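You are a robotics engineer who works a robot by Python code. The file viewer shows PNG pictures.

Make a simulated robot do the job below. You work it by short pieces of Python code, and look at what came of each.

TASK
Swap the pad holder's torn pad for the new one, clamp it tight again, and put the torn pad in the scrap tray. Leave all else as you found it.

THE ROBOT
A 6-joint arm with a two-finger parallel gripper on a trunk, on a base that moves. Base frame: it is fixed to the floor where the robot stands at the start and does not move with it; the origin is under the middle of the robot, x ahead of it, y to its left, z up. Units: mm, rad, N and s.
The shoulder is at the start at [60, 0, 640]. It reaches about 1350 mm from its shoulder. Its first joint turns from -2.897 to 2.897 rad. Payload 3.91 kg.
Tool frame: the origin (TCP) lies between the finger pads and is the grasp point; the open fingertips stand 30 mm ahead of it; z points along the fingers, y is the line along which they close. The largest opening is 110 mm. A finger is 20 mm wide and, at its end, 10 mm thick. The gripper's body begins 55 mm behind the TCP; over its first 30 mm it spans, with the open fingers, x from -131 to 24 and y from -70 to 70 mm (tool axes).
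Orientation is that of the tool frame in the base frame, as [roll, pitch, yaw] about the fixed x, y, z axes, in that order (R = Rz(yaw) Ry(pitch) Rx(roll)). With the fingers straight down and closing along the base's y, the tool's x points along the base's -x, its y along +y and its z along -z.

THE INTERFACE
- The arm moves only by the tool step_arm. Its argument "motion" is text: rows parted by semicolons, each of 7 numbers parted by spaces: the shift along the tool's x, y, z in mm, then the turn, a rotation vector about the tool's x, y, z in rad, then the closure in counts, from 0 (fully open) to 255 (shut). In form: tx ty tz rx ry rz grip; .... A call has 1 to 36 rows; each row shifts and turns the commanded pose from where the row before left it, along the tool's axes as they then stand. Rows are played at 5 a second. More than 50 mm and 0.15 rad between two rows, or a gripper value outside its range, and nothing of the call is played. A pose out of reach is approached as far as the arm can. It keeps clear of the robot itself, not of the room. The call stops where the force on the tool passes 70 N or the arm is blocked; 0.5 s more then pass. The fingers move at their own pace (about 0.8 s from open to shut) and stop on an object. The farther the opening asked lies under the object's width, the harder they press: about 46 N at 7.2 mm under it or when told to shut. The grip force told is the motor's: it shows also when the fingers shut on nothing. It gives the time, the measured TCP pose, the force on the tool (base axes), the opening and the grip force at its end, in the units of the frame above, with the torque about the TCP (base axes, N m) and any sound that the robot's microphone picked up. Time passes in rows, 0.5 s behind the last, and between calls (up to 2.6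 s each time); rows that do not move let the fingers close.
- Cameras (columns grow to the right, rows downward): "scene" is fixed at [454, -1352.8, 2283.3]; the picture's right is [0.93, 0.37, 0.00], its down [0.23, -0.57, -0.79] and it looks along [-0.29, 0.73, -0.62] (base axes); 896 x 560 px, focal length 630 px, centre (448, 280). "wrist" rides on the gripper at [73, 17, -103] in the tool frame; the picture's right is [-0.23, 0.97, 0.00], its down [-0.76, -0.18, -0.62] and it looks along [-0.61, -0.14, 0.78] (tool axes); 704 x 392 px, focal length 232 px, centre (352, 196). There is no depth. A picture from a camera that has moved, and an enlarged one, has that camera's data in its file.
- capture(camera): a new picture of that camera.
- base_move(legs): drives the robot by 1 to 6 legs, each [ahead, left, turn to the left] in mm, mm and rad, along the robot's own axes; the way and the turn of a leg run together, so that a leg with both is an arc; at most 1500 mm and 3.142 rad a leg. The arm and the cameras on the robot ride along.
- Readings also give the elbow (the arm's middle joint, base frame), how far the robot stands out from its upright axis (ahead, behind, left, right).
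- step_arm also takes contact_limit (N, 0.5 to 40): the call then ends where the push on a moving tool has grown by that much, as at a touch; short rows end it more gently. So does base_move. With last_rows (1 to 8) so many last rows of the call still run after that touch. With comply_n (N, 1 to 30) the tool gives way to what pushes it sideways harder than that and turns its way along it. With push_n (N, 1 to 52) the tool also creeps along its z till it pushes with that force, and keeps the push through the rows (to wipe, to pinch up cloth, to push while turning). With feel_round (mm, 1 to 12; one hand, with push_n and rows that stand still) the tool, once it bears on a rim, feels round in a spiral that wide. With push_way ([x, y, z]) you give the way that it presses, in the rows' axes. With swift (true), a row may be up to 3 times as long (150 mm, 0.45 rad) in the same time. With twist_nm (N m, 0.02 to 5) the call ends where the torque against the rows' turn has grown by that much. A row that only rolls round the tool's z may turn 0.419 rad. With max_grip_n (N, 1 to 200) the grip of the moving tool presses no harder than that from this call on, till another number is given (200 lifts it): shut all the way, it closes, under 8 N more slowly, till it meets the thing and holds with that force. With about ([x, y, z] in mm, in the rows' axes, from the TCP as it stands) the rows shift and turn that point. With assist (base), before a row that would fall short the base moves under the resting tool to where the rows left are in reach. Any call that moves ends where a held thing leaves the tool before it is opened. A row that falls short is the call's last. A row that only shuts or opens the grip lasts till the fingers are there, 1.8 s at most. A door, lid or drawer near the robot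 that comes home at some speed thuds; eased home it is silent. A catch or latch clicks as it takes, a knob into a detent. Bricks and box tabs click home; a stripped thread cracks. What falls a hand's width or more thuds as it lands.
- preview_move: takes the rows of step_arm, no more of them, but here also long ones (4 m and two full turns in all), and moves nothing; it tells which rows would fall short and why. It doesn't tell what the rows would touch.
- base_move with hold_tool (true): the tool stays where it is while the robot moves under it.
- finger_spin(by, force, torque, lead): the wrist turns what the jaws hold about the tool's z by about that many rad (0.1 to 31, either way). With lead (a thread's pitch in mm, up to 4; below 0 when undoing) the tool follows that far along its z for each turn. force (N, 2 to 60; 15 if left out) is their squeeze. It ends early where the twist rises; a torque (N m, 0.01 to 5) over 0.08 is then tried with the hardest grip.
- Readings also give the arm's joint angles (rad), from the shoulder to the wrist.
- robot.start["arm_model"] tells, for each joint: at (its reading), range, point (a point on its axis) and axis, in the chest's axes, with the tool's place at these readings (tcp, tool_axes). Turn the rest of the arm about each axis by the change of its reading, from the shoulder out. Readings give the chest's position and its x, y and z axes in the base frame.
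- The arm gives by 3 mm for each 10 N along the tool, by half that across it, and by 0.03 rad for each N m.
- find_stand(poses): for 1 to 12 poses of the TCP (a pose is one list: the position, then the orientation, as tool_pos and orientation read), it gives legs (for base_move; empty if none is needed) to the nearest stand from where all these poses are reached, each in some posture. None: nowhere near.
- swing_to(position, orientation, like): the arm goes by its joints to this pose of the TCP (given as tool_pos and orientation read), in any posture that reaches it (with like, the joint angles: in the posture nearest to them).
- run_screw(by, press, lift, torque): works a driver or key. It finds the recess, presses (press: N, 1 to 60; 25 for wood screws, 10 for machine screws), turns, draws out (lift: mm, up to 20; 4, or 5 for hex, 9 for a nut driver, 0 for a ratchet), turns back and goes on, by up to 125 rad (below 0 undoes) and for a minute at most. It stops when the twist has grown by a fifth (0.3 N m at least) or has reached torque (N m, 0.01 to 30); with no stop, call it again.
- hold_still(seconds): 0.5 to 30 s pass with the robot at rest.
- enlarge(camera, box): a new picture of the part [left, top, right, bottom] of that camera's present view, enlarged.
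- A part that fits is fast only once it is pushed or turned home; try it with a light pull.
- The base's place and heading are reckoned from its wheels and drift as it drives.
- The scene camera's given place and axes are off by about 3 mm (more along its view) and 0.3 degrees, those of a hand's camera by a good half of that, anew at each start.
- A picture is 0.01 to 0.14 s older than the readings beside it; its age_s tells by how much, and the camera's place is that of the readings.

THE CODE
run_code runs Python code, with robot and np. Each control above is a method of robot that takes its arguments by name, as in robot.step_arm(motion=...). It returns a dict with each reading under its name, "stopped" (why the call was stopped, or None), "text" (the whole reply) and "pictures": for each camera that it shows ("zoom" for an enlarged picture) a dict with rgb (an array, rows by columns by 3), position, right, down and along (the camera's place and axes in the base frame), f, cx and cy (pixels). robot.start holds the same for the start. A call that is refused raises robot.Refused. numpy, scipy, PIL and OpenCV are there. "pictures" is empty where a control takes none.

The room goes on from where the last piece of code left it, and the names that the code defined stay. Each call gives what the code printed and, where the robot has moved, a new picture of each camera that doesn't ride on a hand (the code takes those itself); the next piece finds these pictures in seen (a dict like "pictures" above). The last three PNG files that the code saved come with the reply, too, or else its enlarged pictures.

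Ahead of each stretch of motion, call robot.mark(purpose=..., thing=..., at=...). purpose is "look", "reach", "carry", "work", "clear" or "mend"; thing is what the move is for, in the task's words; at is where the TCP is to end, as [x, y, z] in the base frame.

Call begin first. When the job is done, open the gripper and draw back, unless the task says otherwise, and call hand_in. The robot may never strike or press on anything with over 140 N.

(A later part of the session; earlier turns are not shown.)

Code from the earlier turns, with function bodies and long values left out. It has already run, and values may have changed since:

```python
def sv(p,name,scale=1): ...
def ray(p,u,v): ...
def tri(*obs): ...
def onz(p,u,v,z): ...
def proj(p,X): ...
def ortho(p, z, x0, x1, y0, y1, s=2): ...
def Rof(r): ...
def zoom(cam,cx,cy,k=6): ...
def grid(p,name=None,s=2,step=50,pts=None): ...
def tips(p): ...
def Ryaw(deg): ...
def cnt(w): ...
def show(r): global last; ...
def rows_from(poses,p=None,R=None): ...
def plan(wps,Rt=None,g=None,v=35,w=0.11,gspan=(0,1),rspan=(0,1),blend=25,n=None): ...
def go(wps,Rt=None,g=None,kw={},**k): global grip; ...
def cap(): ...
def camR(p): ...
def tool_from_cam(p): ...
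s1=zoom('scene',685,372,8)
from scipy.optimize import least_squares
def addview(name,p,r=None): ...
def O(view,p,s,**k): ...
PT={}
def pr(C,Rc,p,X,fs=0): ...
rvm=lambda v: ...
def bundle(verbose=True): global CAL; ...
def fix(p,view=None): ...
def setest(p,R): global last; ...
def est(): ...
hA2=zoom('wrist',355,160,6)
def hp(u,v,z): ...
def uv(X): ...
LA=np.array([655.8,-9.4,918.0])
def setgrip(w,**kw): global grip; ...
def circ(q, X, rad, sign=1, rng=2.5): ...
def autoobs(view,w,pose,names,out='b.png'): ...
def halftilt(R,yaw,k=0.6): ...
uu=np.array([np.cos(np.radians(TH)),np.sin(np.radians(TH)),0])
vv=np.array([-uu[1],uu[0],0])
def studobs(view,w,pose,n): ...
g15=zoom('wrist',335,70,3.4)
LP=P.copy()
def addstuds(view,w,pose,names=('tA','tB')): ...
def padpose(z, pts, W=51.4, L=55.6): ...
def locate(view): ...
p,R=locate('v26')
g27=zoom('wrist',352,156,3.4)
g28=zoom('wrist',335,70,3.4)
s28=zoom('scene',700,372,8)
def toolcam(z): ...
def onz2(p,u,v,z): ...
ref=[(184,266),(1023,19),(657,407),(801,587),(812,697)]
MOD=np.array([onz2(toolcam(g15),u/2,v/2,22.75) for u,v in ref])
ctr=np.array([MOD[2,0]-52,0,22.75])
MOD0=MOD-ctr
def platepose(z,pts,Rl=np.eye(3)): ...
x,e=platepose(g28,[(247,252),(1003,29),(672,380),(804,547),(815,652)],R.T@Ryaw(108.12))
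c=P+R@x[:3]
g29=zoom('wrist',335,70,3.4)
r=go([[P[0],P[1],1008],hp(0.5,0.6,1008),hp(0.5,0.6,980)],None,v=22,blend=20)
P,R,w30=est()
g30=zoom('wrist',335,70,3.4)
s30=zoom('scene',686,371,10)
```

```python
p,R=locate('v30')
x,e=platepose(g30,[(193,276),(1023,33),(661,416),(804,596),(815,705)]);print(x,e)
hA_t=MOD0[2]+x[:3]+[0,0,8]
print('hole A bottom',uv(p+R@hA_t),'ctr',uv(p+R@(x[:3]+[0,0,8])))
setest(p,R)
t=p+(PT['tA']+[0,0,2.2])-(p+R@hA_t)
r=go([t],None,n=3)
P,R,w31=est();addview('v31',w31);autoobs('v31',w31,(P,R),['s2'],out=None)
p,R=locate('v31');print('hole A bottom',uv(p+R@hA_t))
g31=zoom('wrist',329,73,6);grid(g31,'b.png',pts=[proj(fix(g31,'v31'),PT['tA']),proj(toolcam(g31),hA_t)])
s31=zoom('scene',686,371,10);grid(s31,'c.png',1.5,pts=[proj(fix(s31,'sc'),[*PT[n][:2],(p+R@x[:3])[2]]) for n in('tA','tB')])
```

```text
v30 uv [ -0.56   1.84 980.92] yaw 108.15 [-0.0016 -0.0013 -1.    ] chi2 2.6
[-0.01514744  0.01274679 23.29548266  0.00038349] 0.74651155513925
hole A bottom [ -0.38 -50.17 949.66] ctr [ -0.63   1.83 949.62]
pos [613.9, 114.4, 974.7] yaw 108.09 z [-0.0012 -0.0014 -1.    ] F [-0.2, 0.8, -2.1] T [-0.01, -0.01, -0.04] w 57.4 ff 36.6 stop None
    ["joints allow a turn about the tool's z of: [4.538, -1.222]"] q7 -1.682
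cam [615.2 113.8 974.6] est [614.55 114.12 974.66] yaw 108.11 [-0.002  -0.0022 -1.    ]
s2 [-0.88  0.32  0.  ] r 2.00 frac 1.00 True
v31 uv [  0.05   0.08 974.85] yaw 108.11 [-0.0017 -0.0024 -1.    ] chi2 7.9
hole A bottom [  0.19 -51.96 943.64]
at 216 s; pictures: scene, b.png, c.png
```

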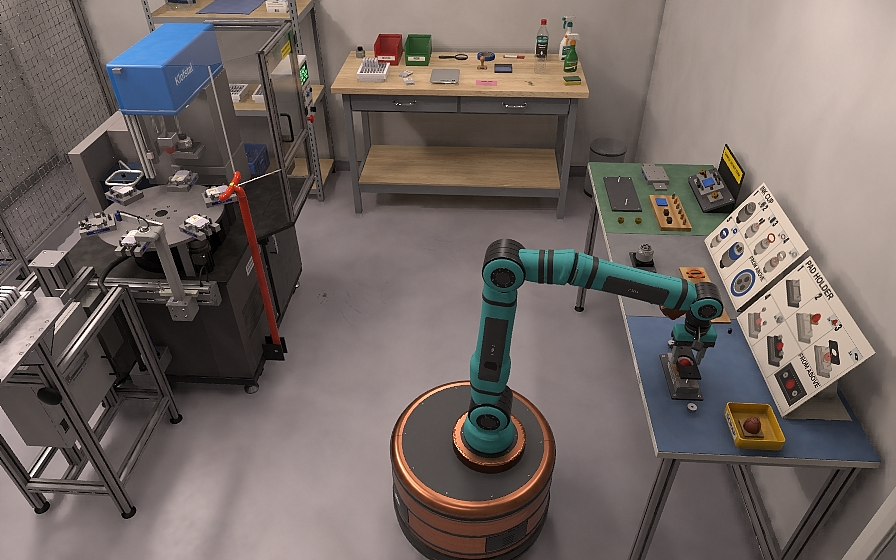

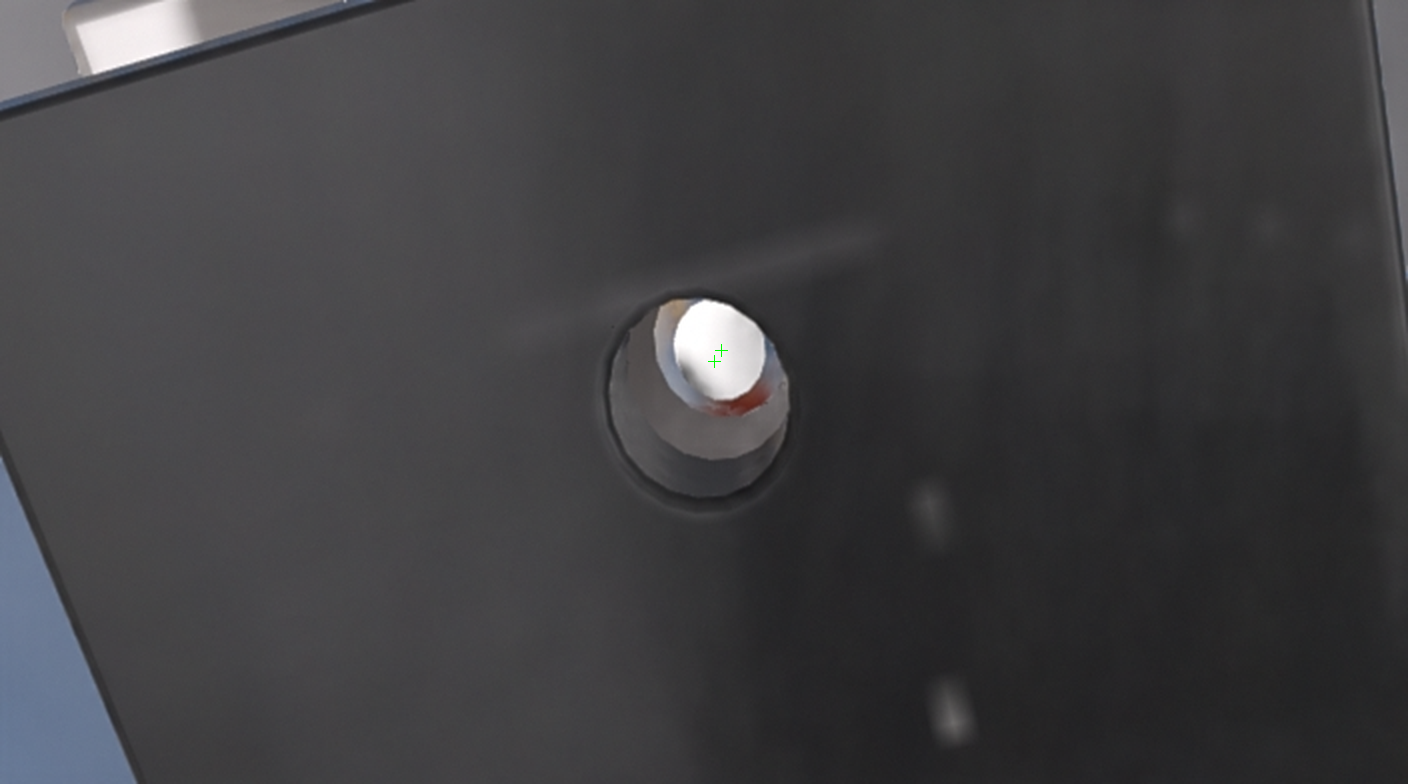

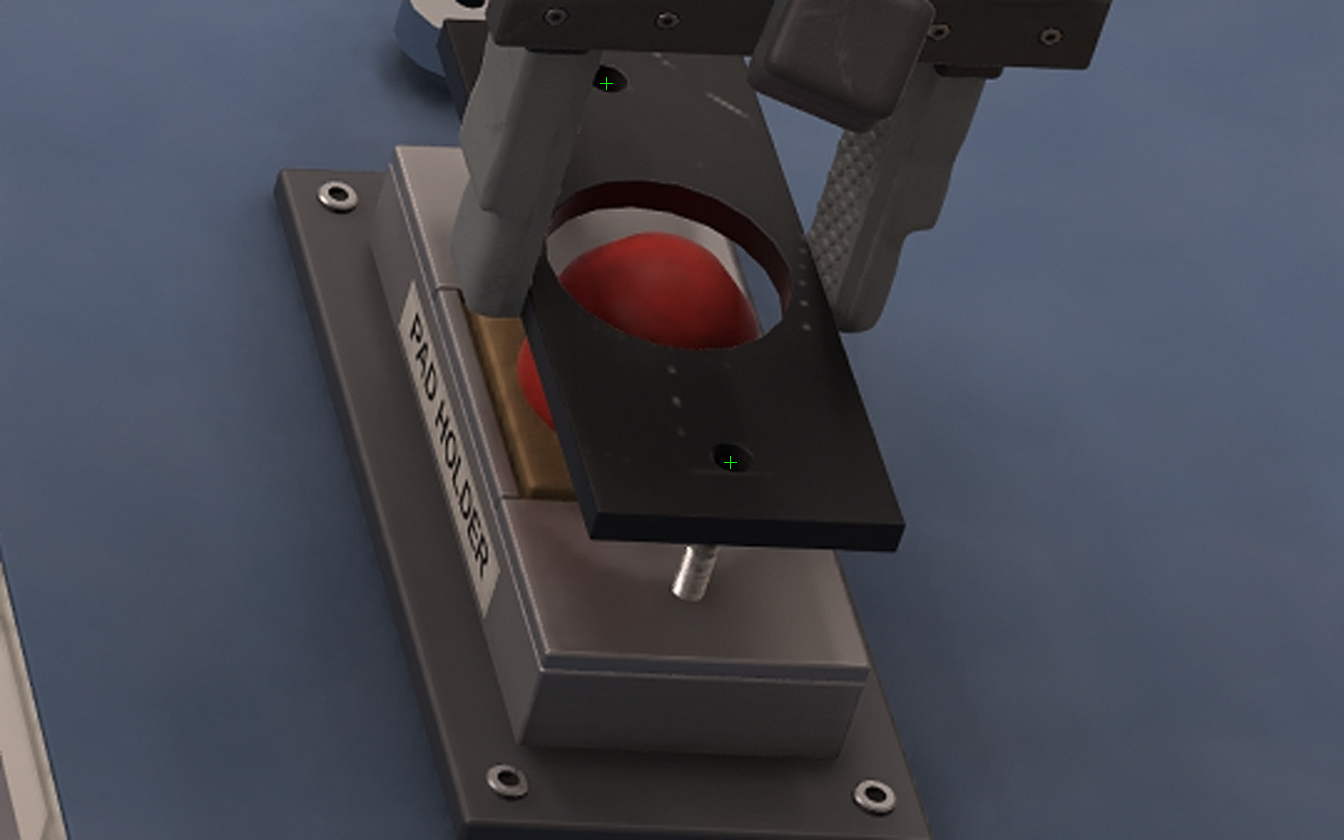

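```python
setest(p,R)
r=go([[p[0],p[1],945.5]],n=9,kw=dict(contact_limit=5))
P,R,w32=est();addview('v32',w32);autoobs('v32',w32,(P,R),['s2'],out=None)
p,R=locate('v32');print('hole A bottom',uv(p+R@hA_t))
g32=zoom('wrist',335,70,3.4);grid(g32,'b.png')
s32=zoom('scene',684,372,12);grid(s32,'c.png',1.4)
```

```text
pos [616.0, 112.9, 948.6] yaw 107.98 z [-0.0022 -0.0018 -1.    ] F [0.2, 0.7, -0.7] T [0.01, 0.01, -0.04] w 57.4 ff 36.3 stop stopped in row 9: the force on the tool changed by as much as was asked; the commanded pose now lies on the row's line, as far along as the tool got
    ["joints allow a turn about the tool's z of: [4.538, -1.222]", "stopped in row 9: the force on the tool changed by as much as was asked; the commanded pose now lies on the row's line, as far along as the tool got"] q7 -1.682
cam [616.8 113.9 948.1] est [616.41 113.41 948.34] yaw 108.04 [-0.0019 -0.0026 -1.    ]
s2 [-0.08  0.09  0.  ] r 2.01 frac 1.00 True
v32 uv [  1.01  -0.74 948.36] yaw 108.05 [-0.0019 -0.0026 -1.    ] chi2 4.1
hole A bottom [  1.08 -52.79 917.16]
at 218 s; pictures: scene, b.png, c.png
```

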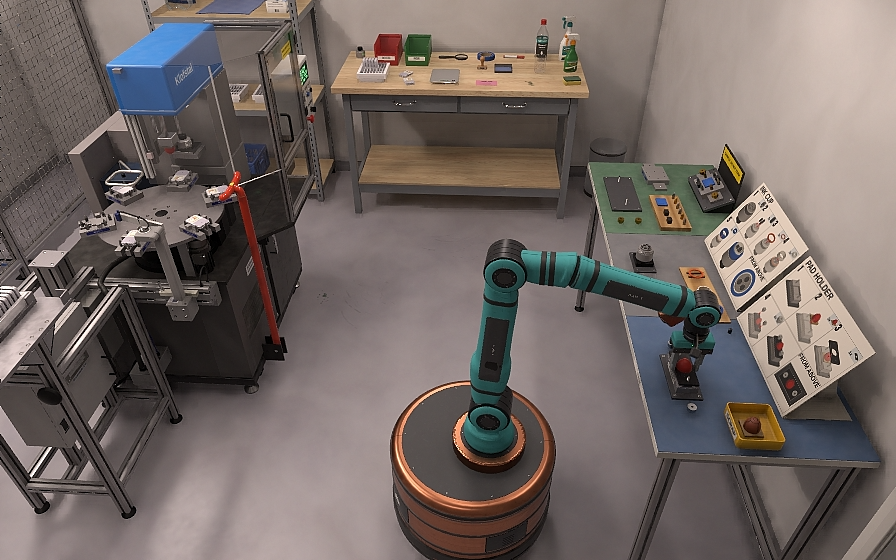

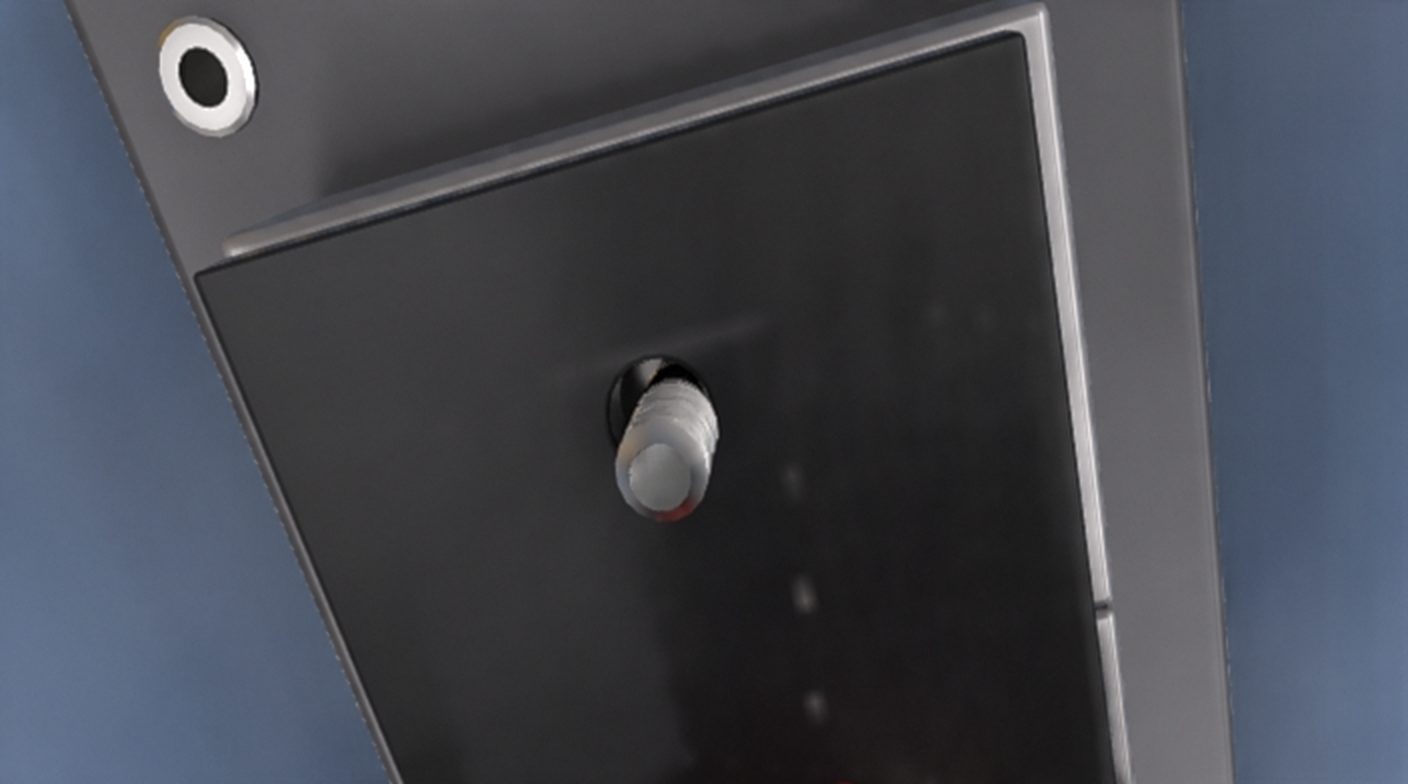

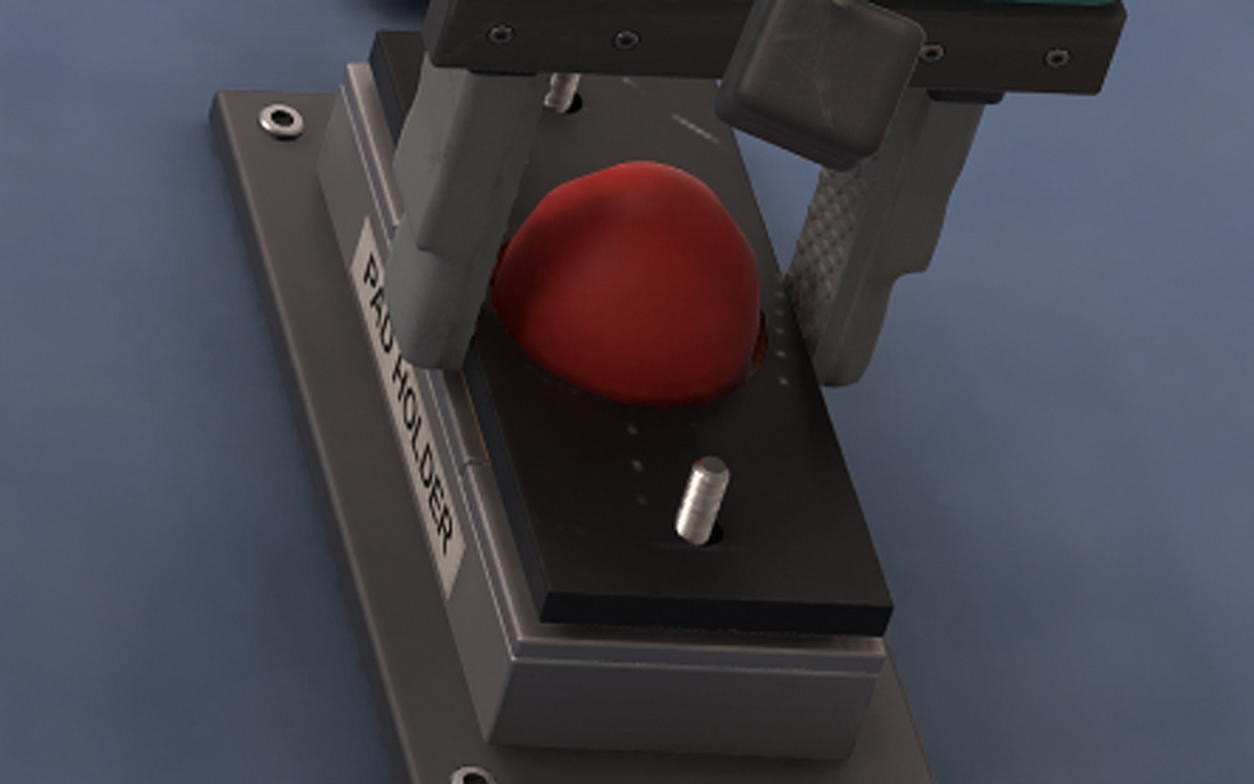

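```python
robot.mark(purpose='clear',thing='clamp plate',at=[p[0],p[1],988])
setgrip(67);setest(p,R)
sPl=zoom('scene',686,378,9)
robot.mark(purpose='reach',thing='near thumb nut',at=[LA[0],LA[1],916])
r=go([[p[0],p[1],990],[LA[0],LA[1],990],[LA[0],LA[1],936]],Ryaw(108.1),cnt(40),v=24,blend=22,gspan=(0.5,0.85))
P,R,w33=est()
def nutfind(pose,X,rng=3):
    u,v=proj(fix(cap(),pose),X);z=zoom('wrist',u,v,6);q=fix(z,pose);c,px,rr,fr=circ(q,np.array(X,float),3.3,rng=rng)
    print('nut',c.round(2),'r %.3f fr %.2f'%(rr,fr),'tool',(pose[1].T@(c-pose[0])).round(2));grid(z,'b.png',pts=[px]);return c,z,px
cA,z,px=nutfind((P,R),[LA[0],LA[1],899.5])
grid(sPl,'c.png',1.4)
```

```text
pos [616.1, 112.9, 948.6] yaw 107.98 z [-0.0022 -0.0018 -1.    ] F [0.5, -0.1, 0.2] T [-0.03, -0.02, 0.01] w 67.0 ff 0.0 stop None
    ['mean force: [-0.4, 0.05, -0.45]', "joints allow a turn about the tool's z of: [4.538, -1.222]"] q7 -1.682
pos [654.5, -10.0, 936.1] yaw 108.09 z [ 0.0009  0.0024 -1.    ] F [1.2, 0.3, -0.5] T [0.0, -0.03, 0.04] w 40.2 ff 0.1 stop None
    ["joints allow a turn about the tool's z of: [4.887, -1.047]"] q7 -1.906
cam [655.3  -8.8 935.7] est [654.92  -9.38 935.9 ] yaw 108.14 [ 0.0006  0.0035 -1.    ]
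nut [654.96  -9.29 899.5 ] r 3.240 fr 1.00 tool [ 0.04 -0.01 36.4 ]
at 222 s; pictures: scene, b.png, c.png
```

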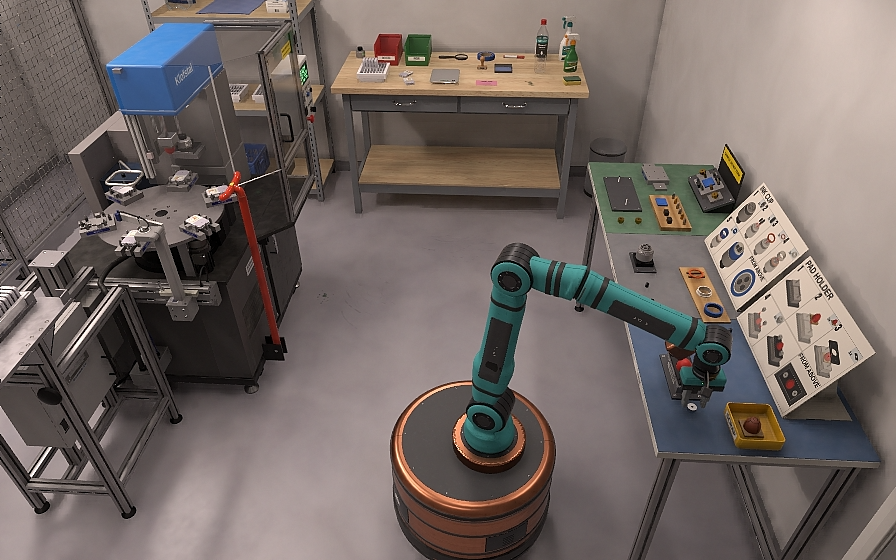

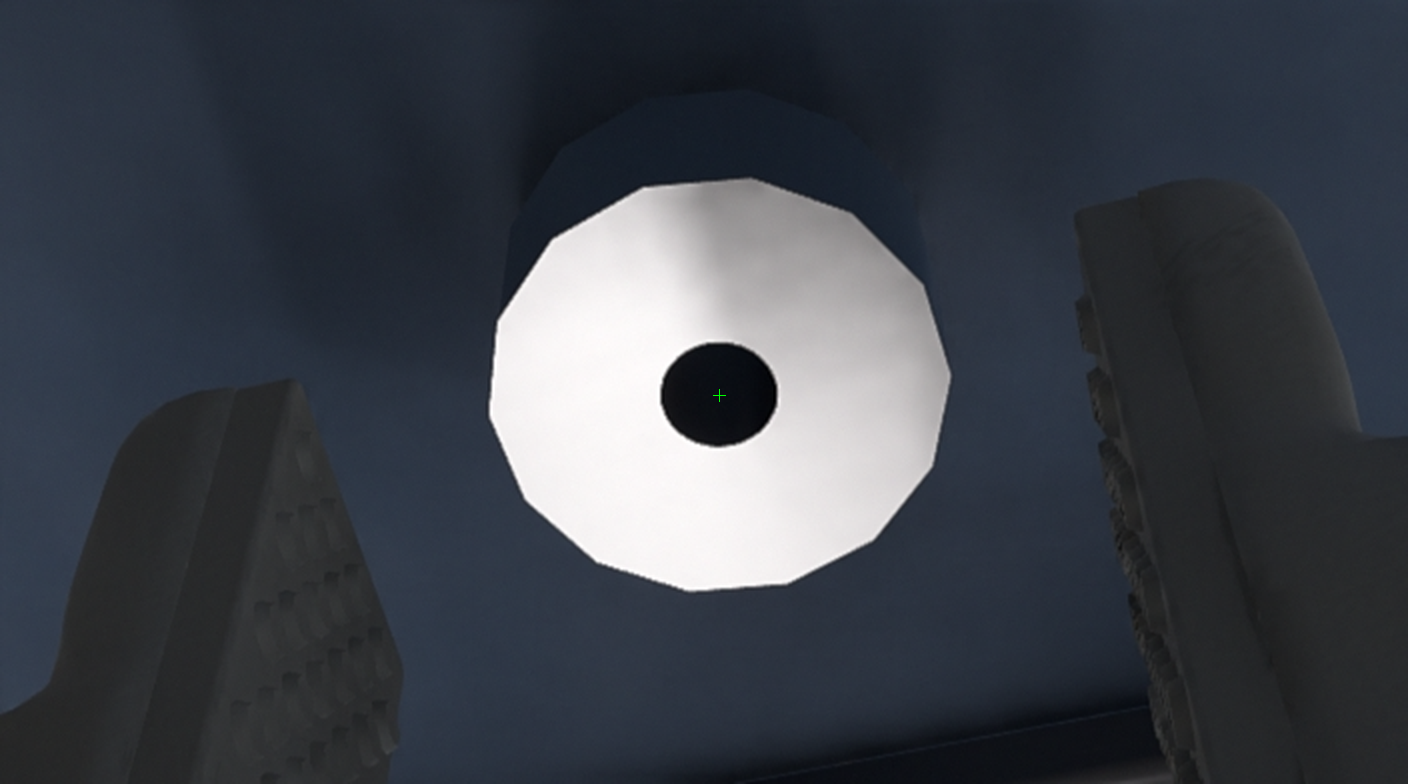

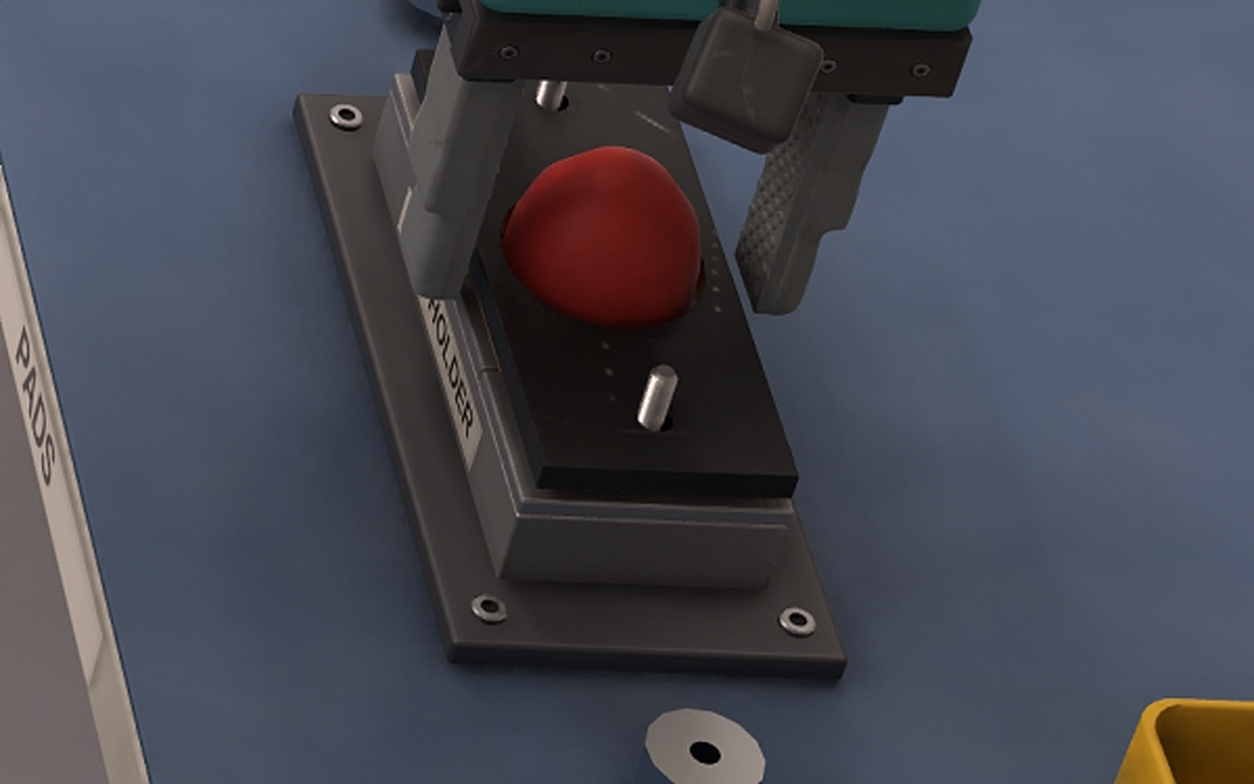

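```python
setest(P,R)
r=go([[cA[0],cA[1],917.3]],None,cnt(34),v=8)
grip=255
r=show(robot.step_arm(motion='0 0 0 0 0 0 255',max_grip_n=25))
assert 24<r['width']<27
P,R,_=est();cA,z,px=nutfind((P,R),cA,2);nt=R.T@(cA-P)
setest(P,R)
tA=PT['tA'];tB=PT['tB']
robot.mark(purpose='carry',thing='near thumb nut (onto its stud)',at=[tA[0],tA[1],967])
r=go([[P[0],P[1],996],[tA[0],tA[1],996],[tA[0],tA[1],986]],None,v=20,blend=18)
P,R,w34=est();addview('v34',w34);autoobs('v34',w34,(P,R),['s1','s2'],out=None)
p,R=locate('v34')
c,z,px=nutfind((p,R),p+R@nt,2);nt=R.T@(c-p)
print('nut bottom',uv(p+R@(nt+[0,0,20.2])))
s34=zoom('scene',688,376,12);grid(s34,'c.png',1.4,pts=[proj(fix(s34,'sc'),c)])
```

```text
pos [656.5, -10.1, 917.0] yaw 108.09 z [-0.0016  0.0037 -1.    ] F [0.7, 0.6, -1.0] T [0.01, -0.02, 0.03] w 34.3 ff 0.1 stop None
    ["joints allow a turn about the tool's z of: [4.887, -1.047]"] q7 -1.906
pos [656.8, -10.5, 917.0] yaw 108.04 z [ 0.0053  0.0049 -1.    ] F [-0.2, 0.0, -0.9] T [0.0, 0.04, 0.04] w 25.0 ff 22.6 stop None
    ['mean force: [0.26, -0.15, 0.14]', "joints allow a turn about the tool's z of: [4.887, -1.047]"] q7 -1.909
cam [656.7 -10.4 917.1] est [656.77 -10.46 917.07] yaw 108.12 [ 0.0041  0.0066 -1.    ]
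nut [656.67  -9.38 899.5 ] r 3.263 fr 1.00 tool [-0.98 -0.13 17.57]
pos [631.1, 65.3, 986.9] yaw 108.04 z [ 0.0041  0.0024 -1.    ] F [0.1, 0.6, -0.8] T [-0.02, 0.0, -0.01] w 25.0 ff 22.8 stop None
    ["joints allow a turn about the tool's z of: [4.712, -1.222]"] q7 -1.773
cam [630.8  65.4 987.2] est [630.95  65.34 987.03] yaw 108.21 [ 0.0027  0.0014 -1.    ]
s1 [-0.25 -0.64  0.  ] r 1.98 frac 1.00 True
s2 [-0.26 -0.6   0.  ] r 1.95 frac 1.00 True
v34 uv [  0.27 -50.38 987.09] yaw 108.22 [ 0.0027  0.0015 -1.    ] chi2 11.4
nut [631.06  66.91 969.52] r 3.258 fr 1.00 tool [-0.97 -0.14 17.57]
nut bottom [  0.52 -49.38 949.32]
at 227 s; pictures: scene, b.png, c.png
```

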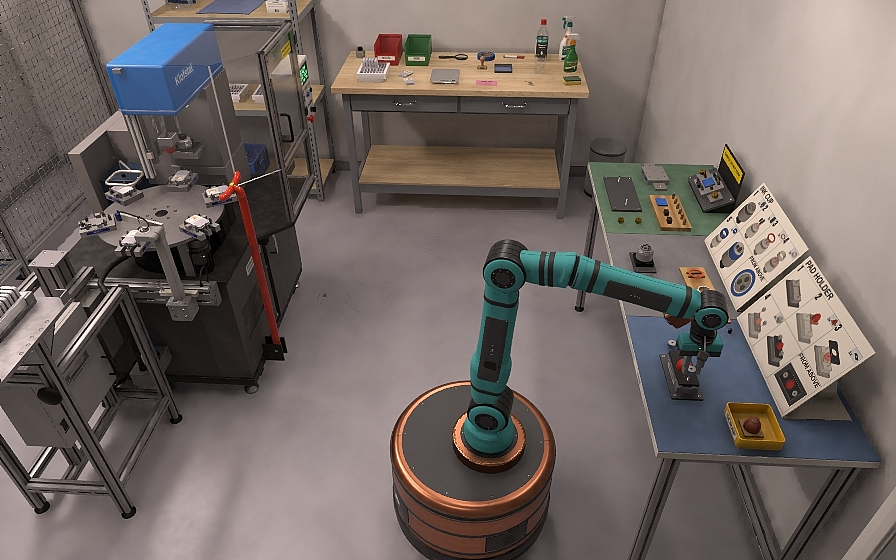

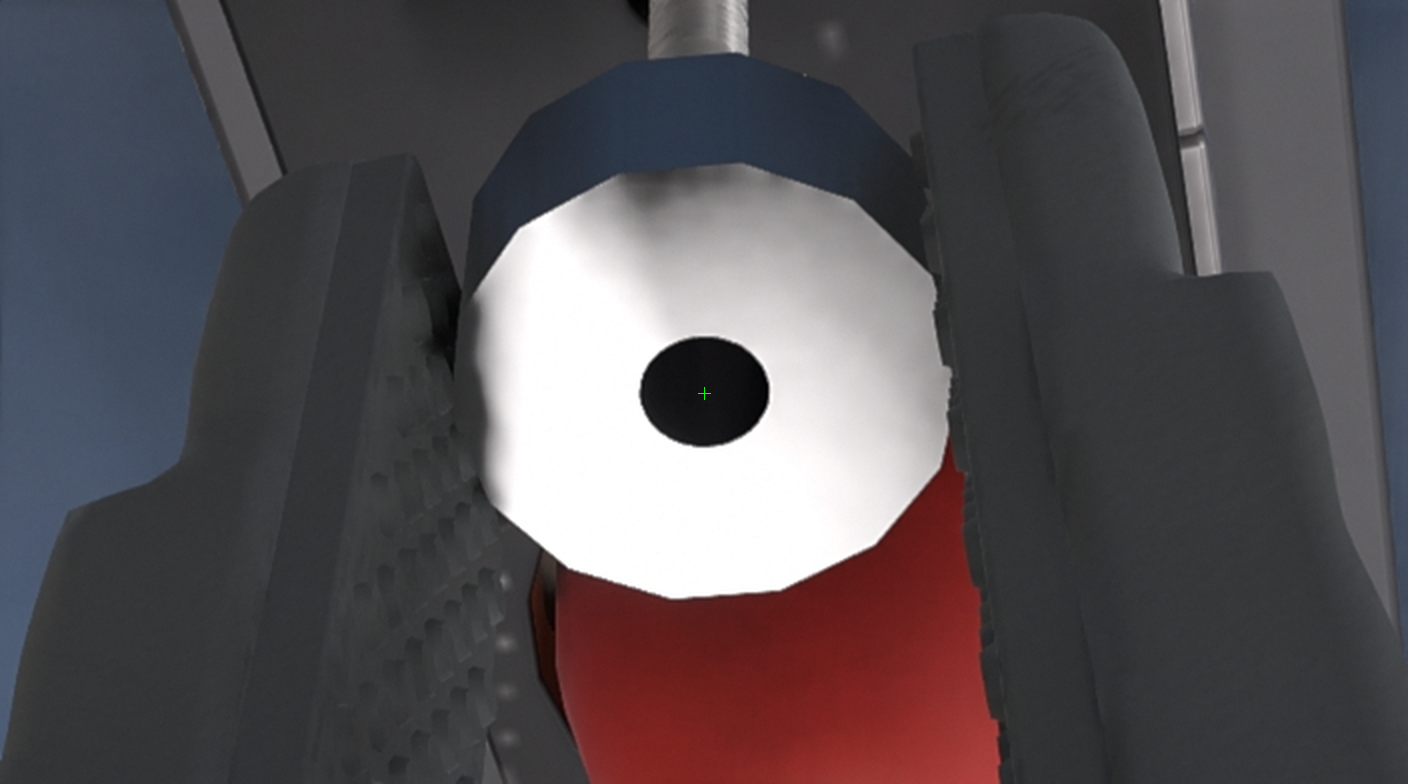

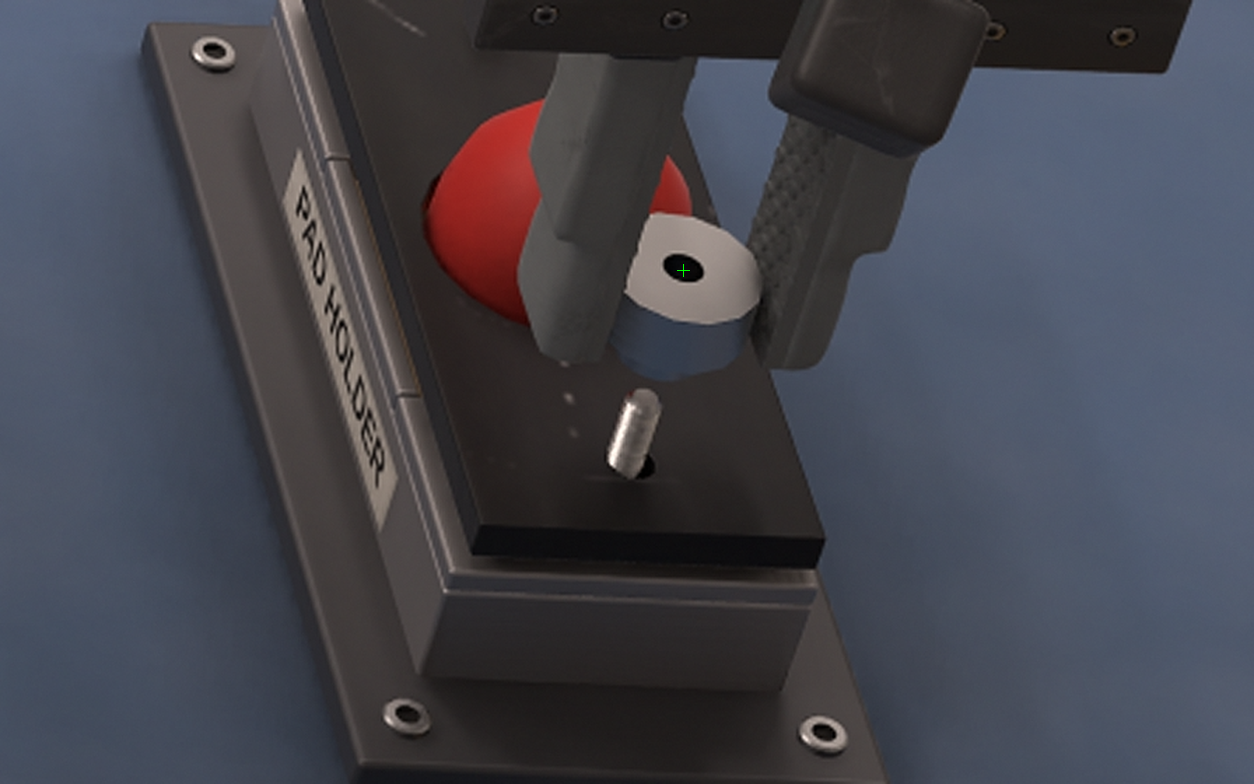

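```python
nb=nt+[0,0,20.2]
setest(p,R)
r=go([p+tA+[0,0,2]-(p+R@nb)],None,n=3)
P,R,w35=est();addview('v35',w35);autoobs('v35',w35,(P,R),['s1','s2'],out=None)
p,R=locate('v35');print('nut bottom',uv(p+R@nb))
s35=zoom('scene',688,376,12);grid(s35,'c.png',1.4,pts=[proj(fix(s35,'sc'),p+R@nt)])
```

```text
pos [631.2, 63.6, 981.0] yaw 108.04 z [ 0.0041  0.0024 -1.    ] F [-0.1, -0.4, -0.1] T [0.03, 0.02, 0.01] w 25.0 ff 23.0 stop None
    ["joints allow a turn about the tool's z of: [4.712, -1.222]"] q7 -1.777
cam [631.1  63.1 981.7] est [631.15  63.34 981.33] yaw 108.15 [ 0.0031  0.0032 -1.    ]
s1 [ 0.14 -0.28  0.  ] r 1.98 frac 1.00 True
s2 [ 0.31 -0.23  0.  ] r 1.95 frac 1.00 True
v35 uv [ -0.67 -52.49 981.18] yaw 108.16 [ 0.003   0.0033 -1.    ] chi2 6.1
nut bottom [ -0.39 -51.43 943.4 ]
at 228 s; pictures: scene, c.png
```

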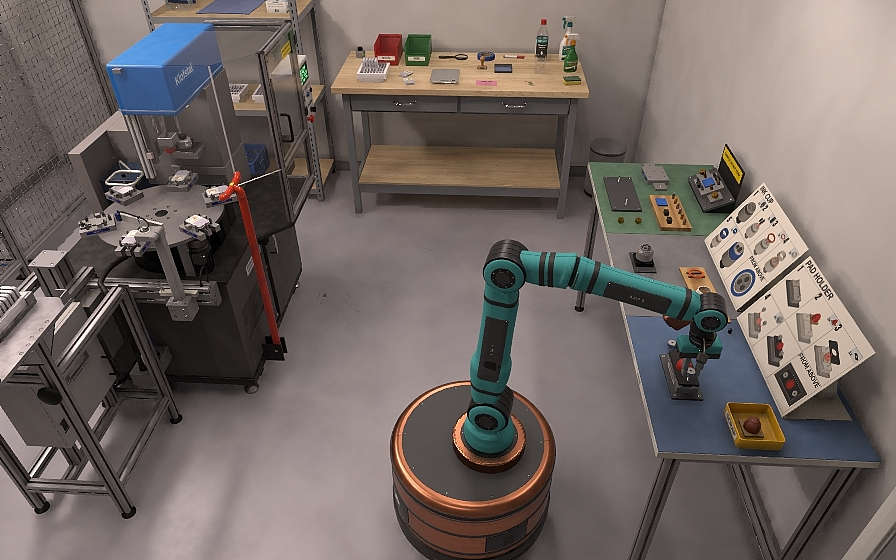

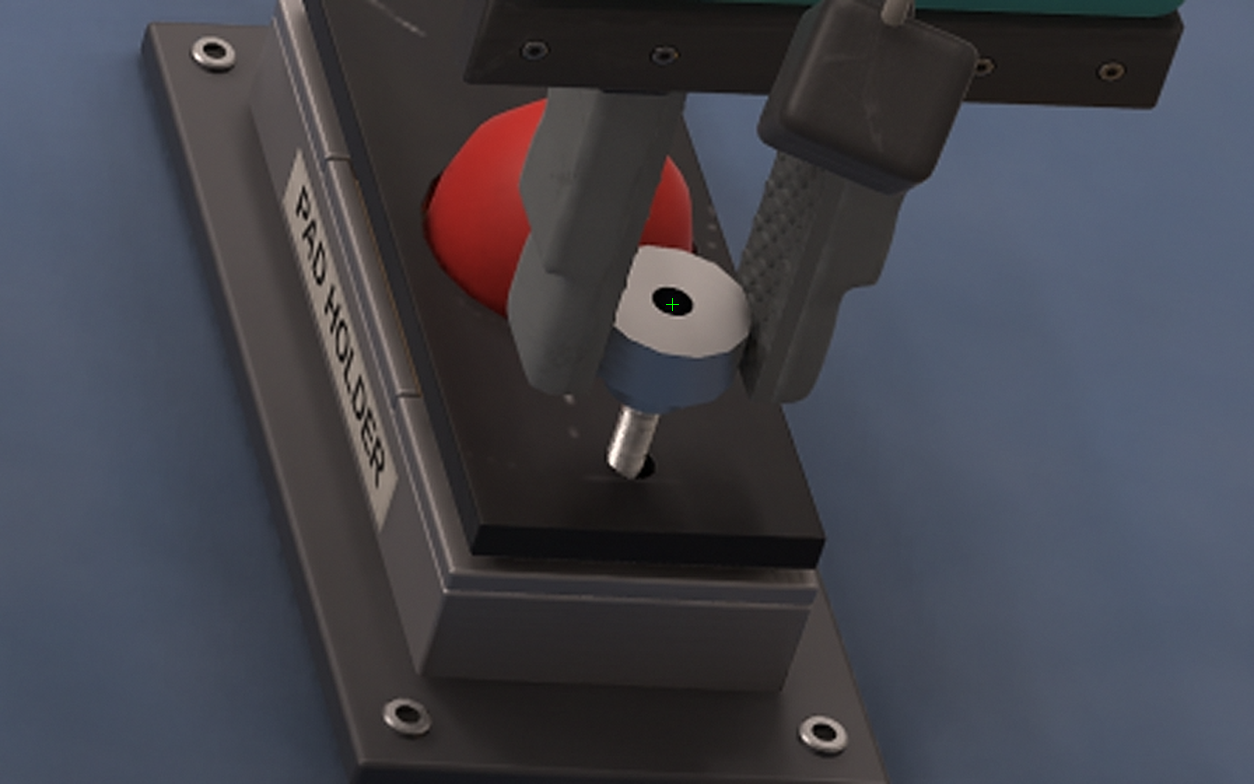

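```python
setest(p,R)
t=p-0.3*vv+0.2*uu
r=show(robot.step_arm(motion=rows_from([(t-[0,0,dz],R,255) for dz in (1,3,5,8,11,13.5,15.5,17.5)]),contact_limit=5))
P,R,w36=est();addview('v36',w36);autoobs('v36',w36,(P,R),['s1','s2'],out=None)
p,R=locate('v36');print('nut bottom',uv(p+R@nb))
c,z,px=nutfind((p,R),p+R@nt,2)
s36=zoom('scene',688,376,12);grid(s36,'c.png',1.4,pts=[proj(fix(s36,'sc'),p+R@nt)])
```

```text
pos [631.7, 61.8, 976.4] yaw 108.04 z [ 0.0041  0.0024 -1.    ] F [-0.1, 0.5, -0.7] T [0.01, 0.01, -0.02] w 25.0 ff 23.0 stop stopped in row 5: the force on the tool changed by as much as was asked; the commanded pose now lies on the row's line, as far along as the tool got
    ["joints allow a turn about the tool's z of: [4.712, -1.222]", "stopped in row 5: the force on the tool changed by as much as was asked; the commanded pose now lies on the row's line, as far along as the tool got"] q7 -1.778
cam [632.   63.6 976.4] est [631.85  62.69 976.38] yaw 108.12 [ 0.0027  0.0032 -1.    ]
s1 [ 0.47 -0.64  0.  ] r 1.97 frac 1.00 True
s2 [ 0.38 -0.75  0.  ] r 1.95 frac 1.00 True
v36 uv [ -0.31 -52.96 976.6 ] yaw 108.13 [ 0.0026  0.0034 -1.    ] chi2 11.2
nut bottom [ -0.04 -51.89 938.82]
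nut [631.32  64.31 959.02] r 3.264 fr 1.00 tool [-0.98 -0.14 17.57]
at 230 s; pictures: scene, b.png, c.png
```

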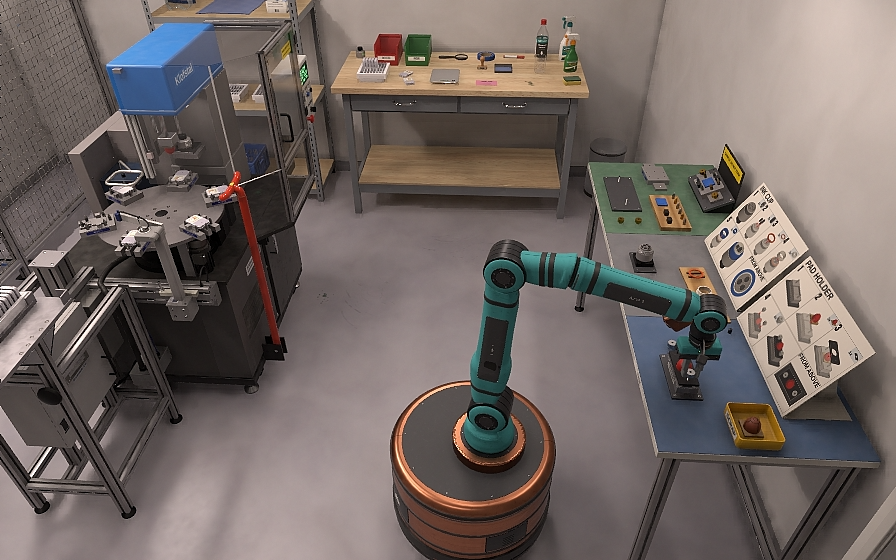

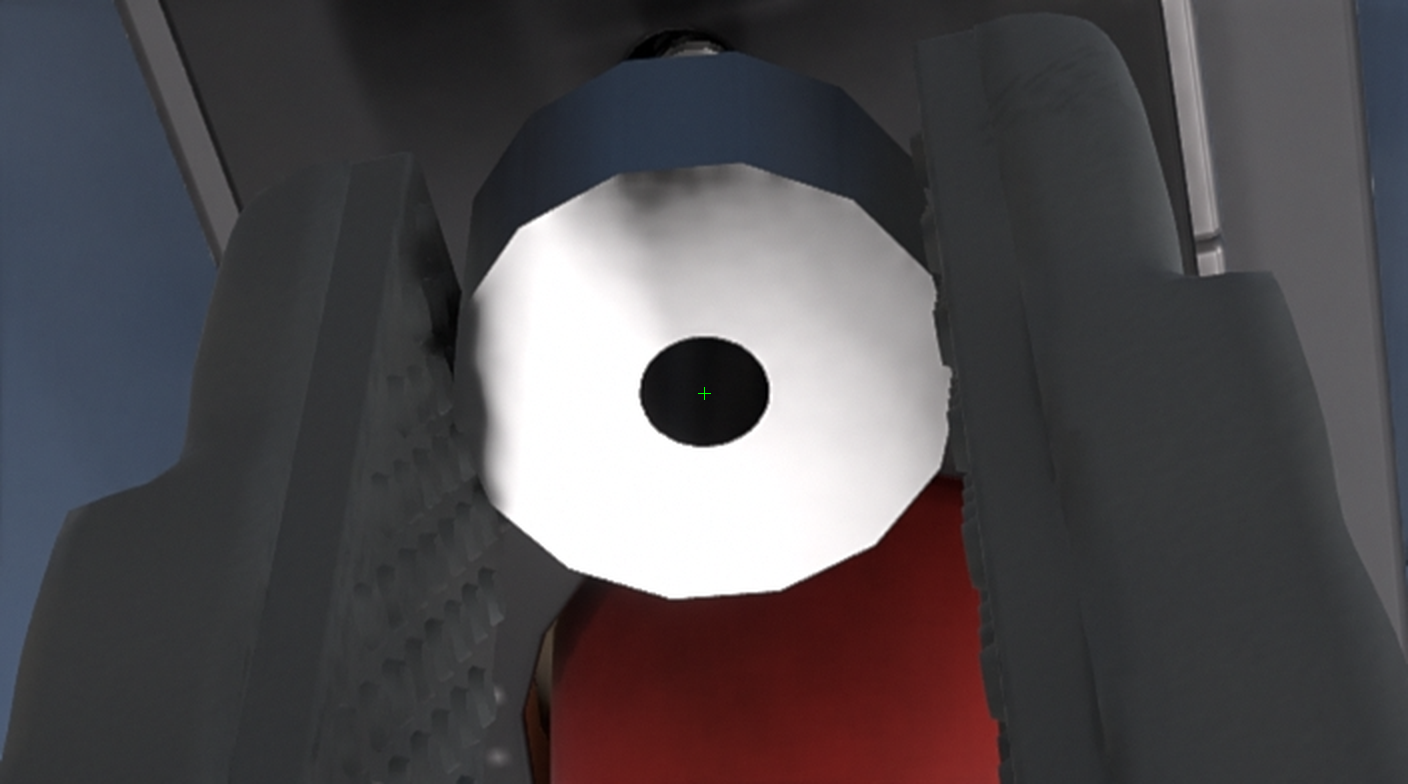

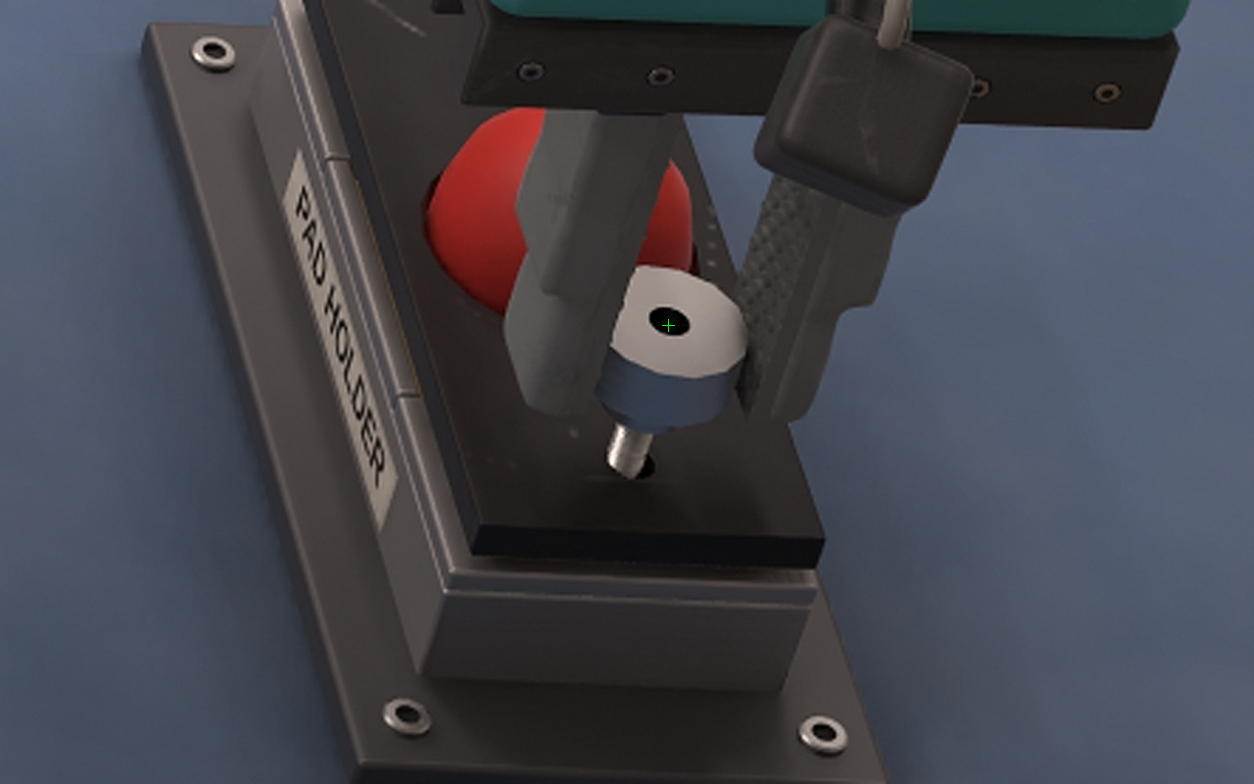

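```python
def fitc(q,pts,zz):
    X=np.array([onz2(q,u/2,v/2,zz) for u,v in pts])[:,:2]
    s=least_squares(lambda x:np.linalg.norm(X-x[:2],axis=1)-x[2],[*X.mean(0),13]);return s.x.round(3),s.fun.std().round(3)
p2,R2=CAL['V']['v2'];n2=R2.T@(PT['nA']-p2);print(n2)
print(fitc(toolcam(hA2),[(476,354),(572,299),(692,289),(805,324),(884,397),(915,492),(897,587),(833,664),(742,708),(634,718),(532,690),(451,628),(410,538),(416,442)],n2[2]))
print(fitc(toolcam(hA2),[(476,354),(572,299),(692,289),(805,324),(897,587),(833,664),(742,708),(634,718),(532,690)],n2[2]))
for zz in (16.5,17,17.57,18): print(zz,fitc(toolcam(z),[(520,228),(619,174),(741,162),(854,199),(941,469),(877,545),(781,590),(672,599),(569,568)],zz))
print(uv(tri((fix(z,'v36'),*px),(fix(s36,'sc'),669/1.4,321/1.4))[0]))
for n in('s1','s2','s3'):
    c_,px_,rr,fr=circ(fix(s36,'sc'),PT[n],2,rng=1.5);print(n,uv(c_)-uv(PT[n]),rr,fr)
c_,px_,rr,fr=circ(fix(s36,'sc'),p+R@nt,3.3,rng=1.5);print(uv(c_),rr,px_*1.4)
c_,px_,rr,fr=circ(fix(s1,'sc'),PT['nA'],3.3,rng=1.5);print(uv(c_),rr)
print(uv(onz2(fix(s34,'sc'),645/1.4,398/1.4,941.3)))
zz_=zoom('scene',688,380,24);grid(zz_,'c.png',1.4)
```

```text
[-0.94334305 -1.15659958 17.08351347]
(array([-1.03 , -1.188, 13.039]), np.float64(0.043))
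(array([-1.031, -1.16 , 13.026]), np.float64(0.039))
16.5 (array([-0.358,  0.067, 13.04 ]), np.float64(0.027))
17 (array([-0.664, -0.   , 13.095]), np.float64(0.027))
17.57 (array([-1.013, -0.078, 13.157]), np.float64(0.027))
18 (array([-1.276, -0.136, 13.204]), np.float64(0.027))
[ -0.41 -52.8  960.6 ]
s1 [0.24 0.47 0.  ] 1.9214344464027813 1.0
s2 [0.31 0.39 0.  ] 1.8792030149484995 1.0
s3 [0.32 0.11 0.  ] 1.8976848364198964 1.0
[  0.3  -51.24 959.02] 3.1417862328644666 [669.6893401  321.56392546]
[  0.2  -51.93 945.8 ] 3.2895159666724814
[  0.   -52.18 941.3 ]
at 230 s; pictures: c.png
```

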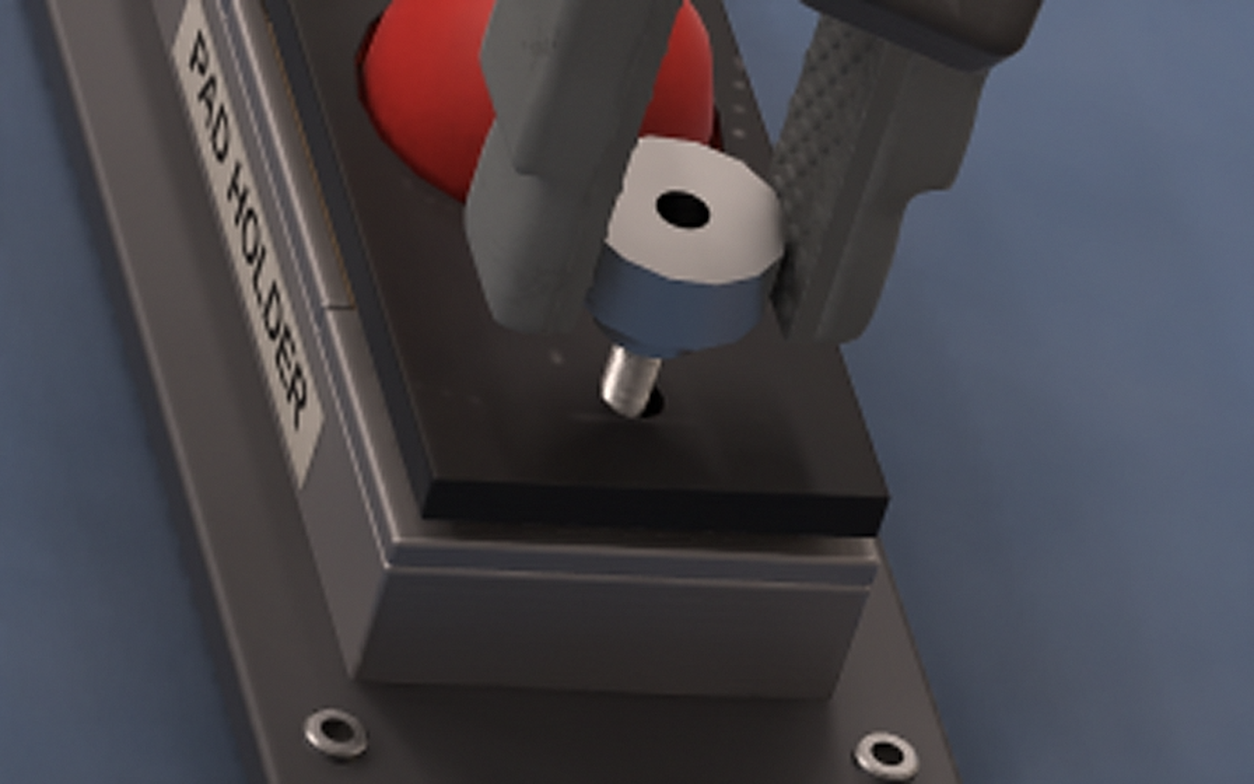

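```python
nt=np.array([-0.35,0.06,16.5]);nb=nt+[0.1,0,20.2]
print(uv(p+R@nb))
setest(p,R)
t=p+0.7*vv+0.3*uu
r=show(robot.step_arm(motion=rows_from([(t-[0,0,dz],R,255) for dz in (0,1,3,5,7,9,11,13)]),contact_limit=6))
P,R,w37=est();addview('v37',w37);autoobs('v37',w37,(P,R),['s1','s2'],out=None)
p,R=locate('v37');print('nut bottom',uv(p+R@nb))
c,z,px=nutfind((p,R),p+R@nt,2)
s37=zoom('scene',688,376,12);grid(s37,'c.png',1.4,pts=[proj(fix(s37,'sc'),p+R@nt)])
```

```text
[ -0.24 -52.62 939.9 ]
pos [631.8, 63.3, 967.4] yaw 108.04 z [ 0.0041  0.0024 -1.    ] F [-0.5, 1.5, 1.2] T [0.03, 0.06, 0.01] w 25.0 ff 22.5 stop stopped in row 8: the force on the tool changed by as much as was asked; the commanded pose now lies on the row's line, as far along as the tool got
    ["joints allow a turn about the tool's z of: [4.712, -1.222]", "stopped in row 8: the force on the tool changed by as much as was asked; the commanded pose now lies on the row's line, as far along as the tool got"] q7 -1.778
cam [632.2  64.3 966.6] est [631.98  63.79 966.99] yaw 108.10 [ 0.0023  0.0025 -1.    ]
s1 [0.23 0.11 0.  ] r 1.98 frac 1.00 True
s2 [0.42 0.08 0.  ] r 1.97 frac 1.00 True
v37 uv [  0.06 -52.58 966.79] yaw 108.11 [ 0.0021  0.0026 -1.    ] chi2 6.9
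nut bottom [  0.11 -52.27 930.09]
nut [631.6   64.08 950.29] r 3.225 fr 1.00 tool [-0.3   0.02 16.5 ]
at 232 s; pictures: scene, b.png, c.png
```

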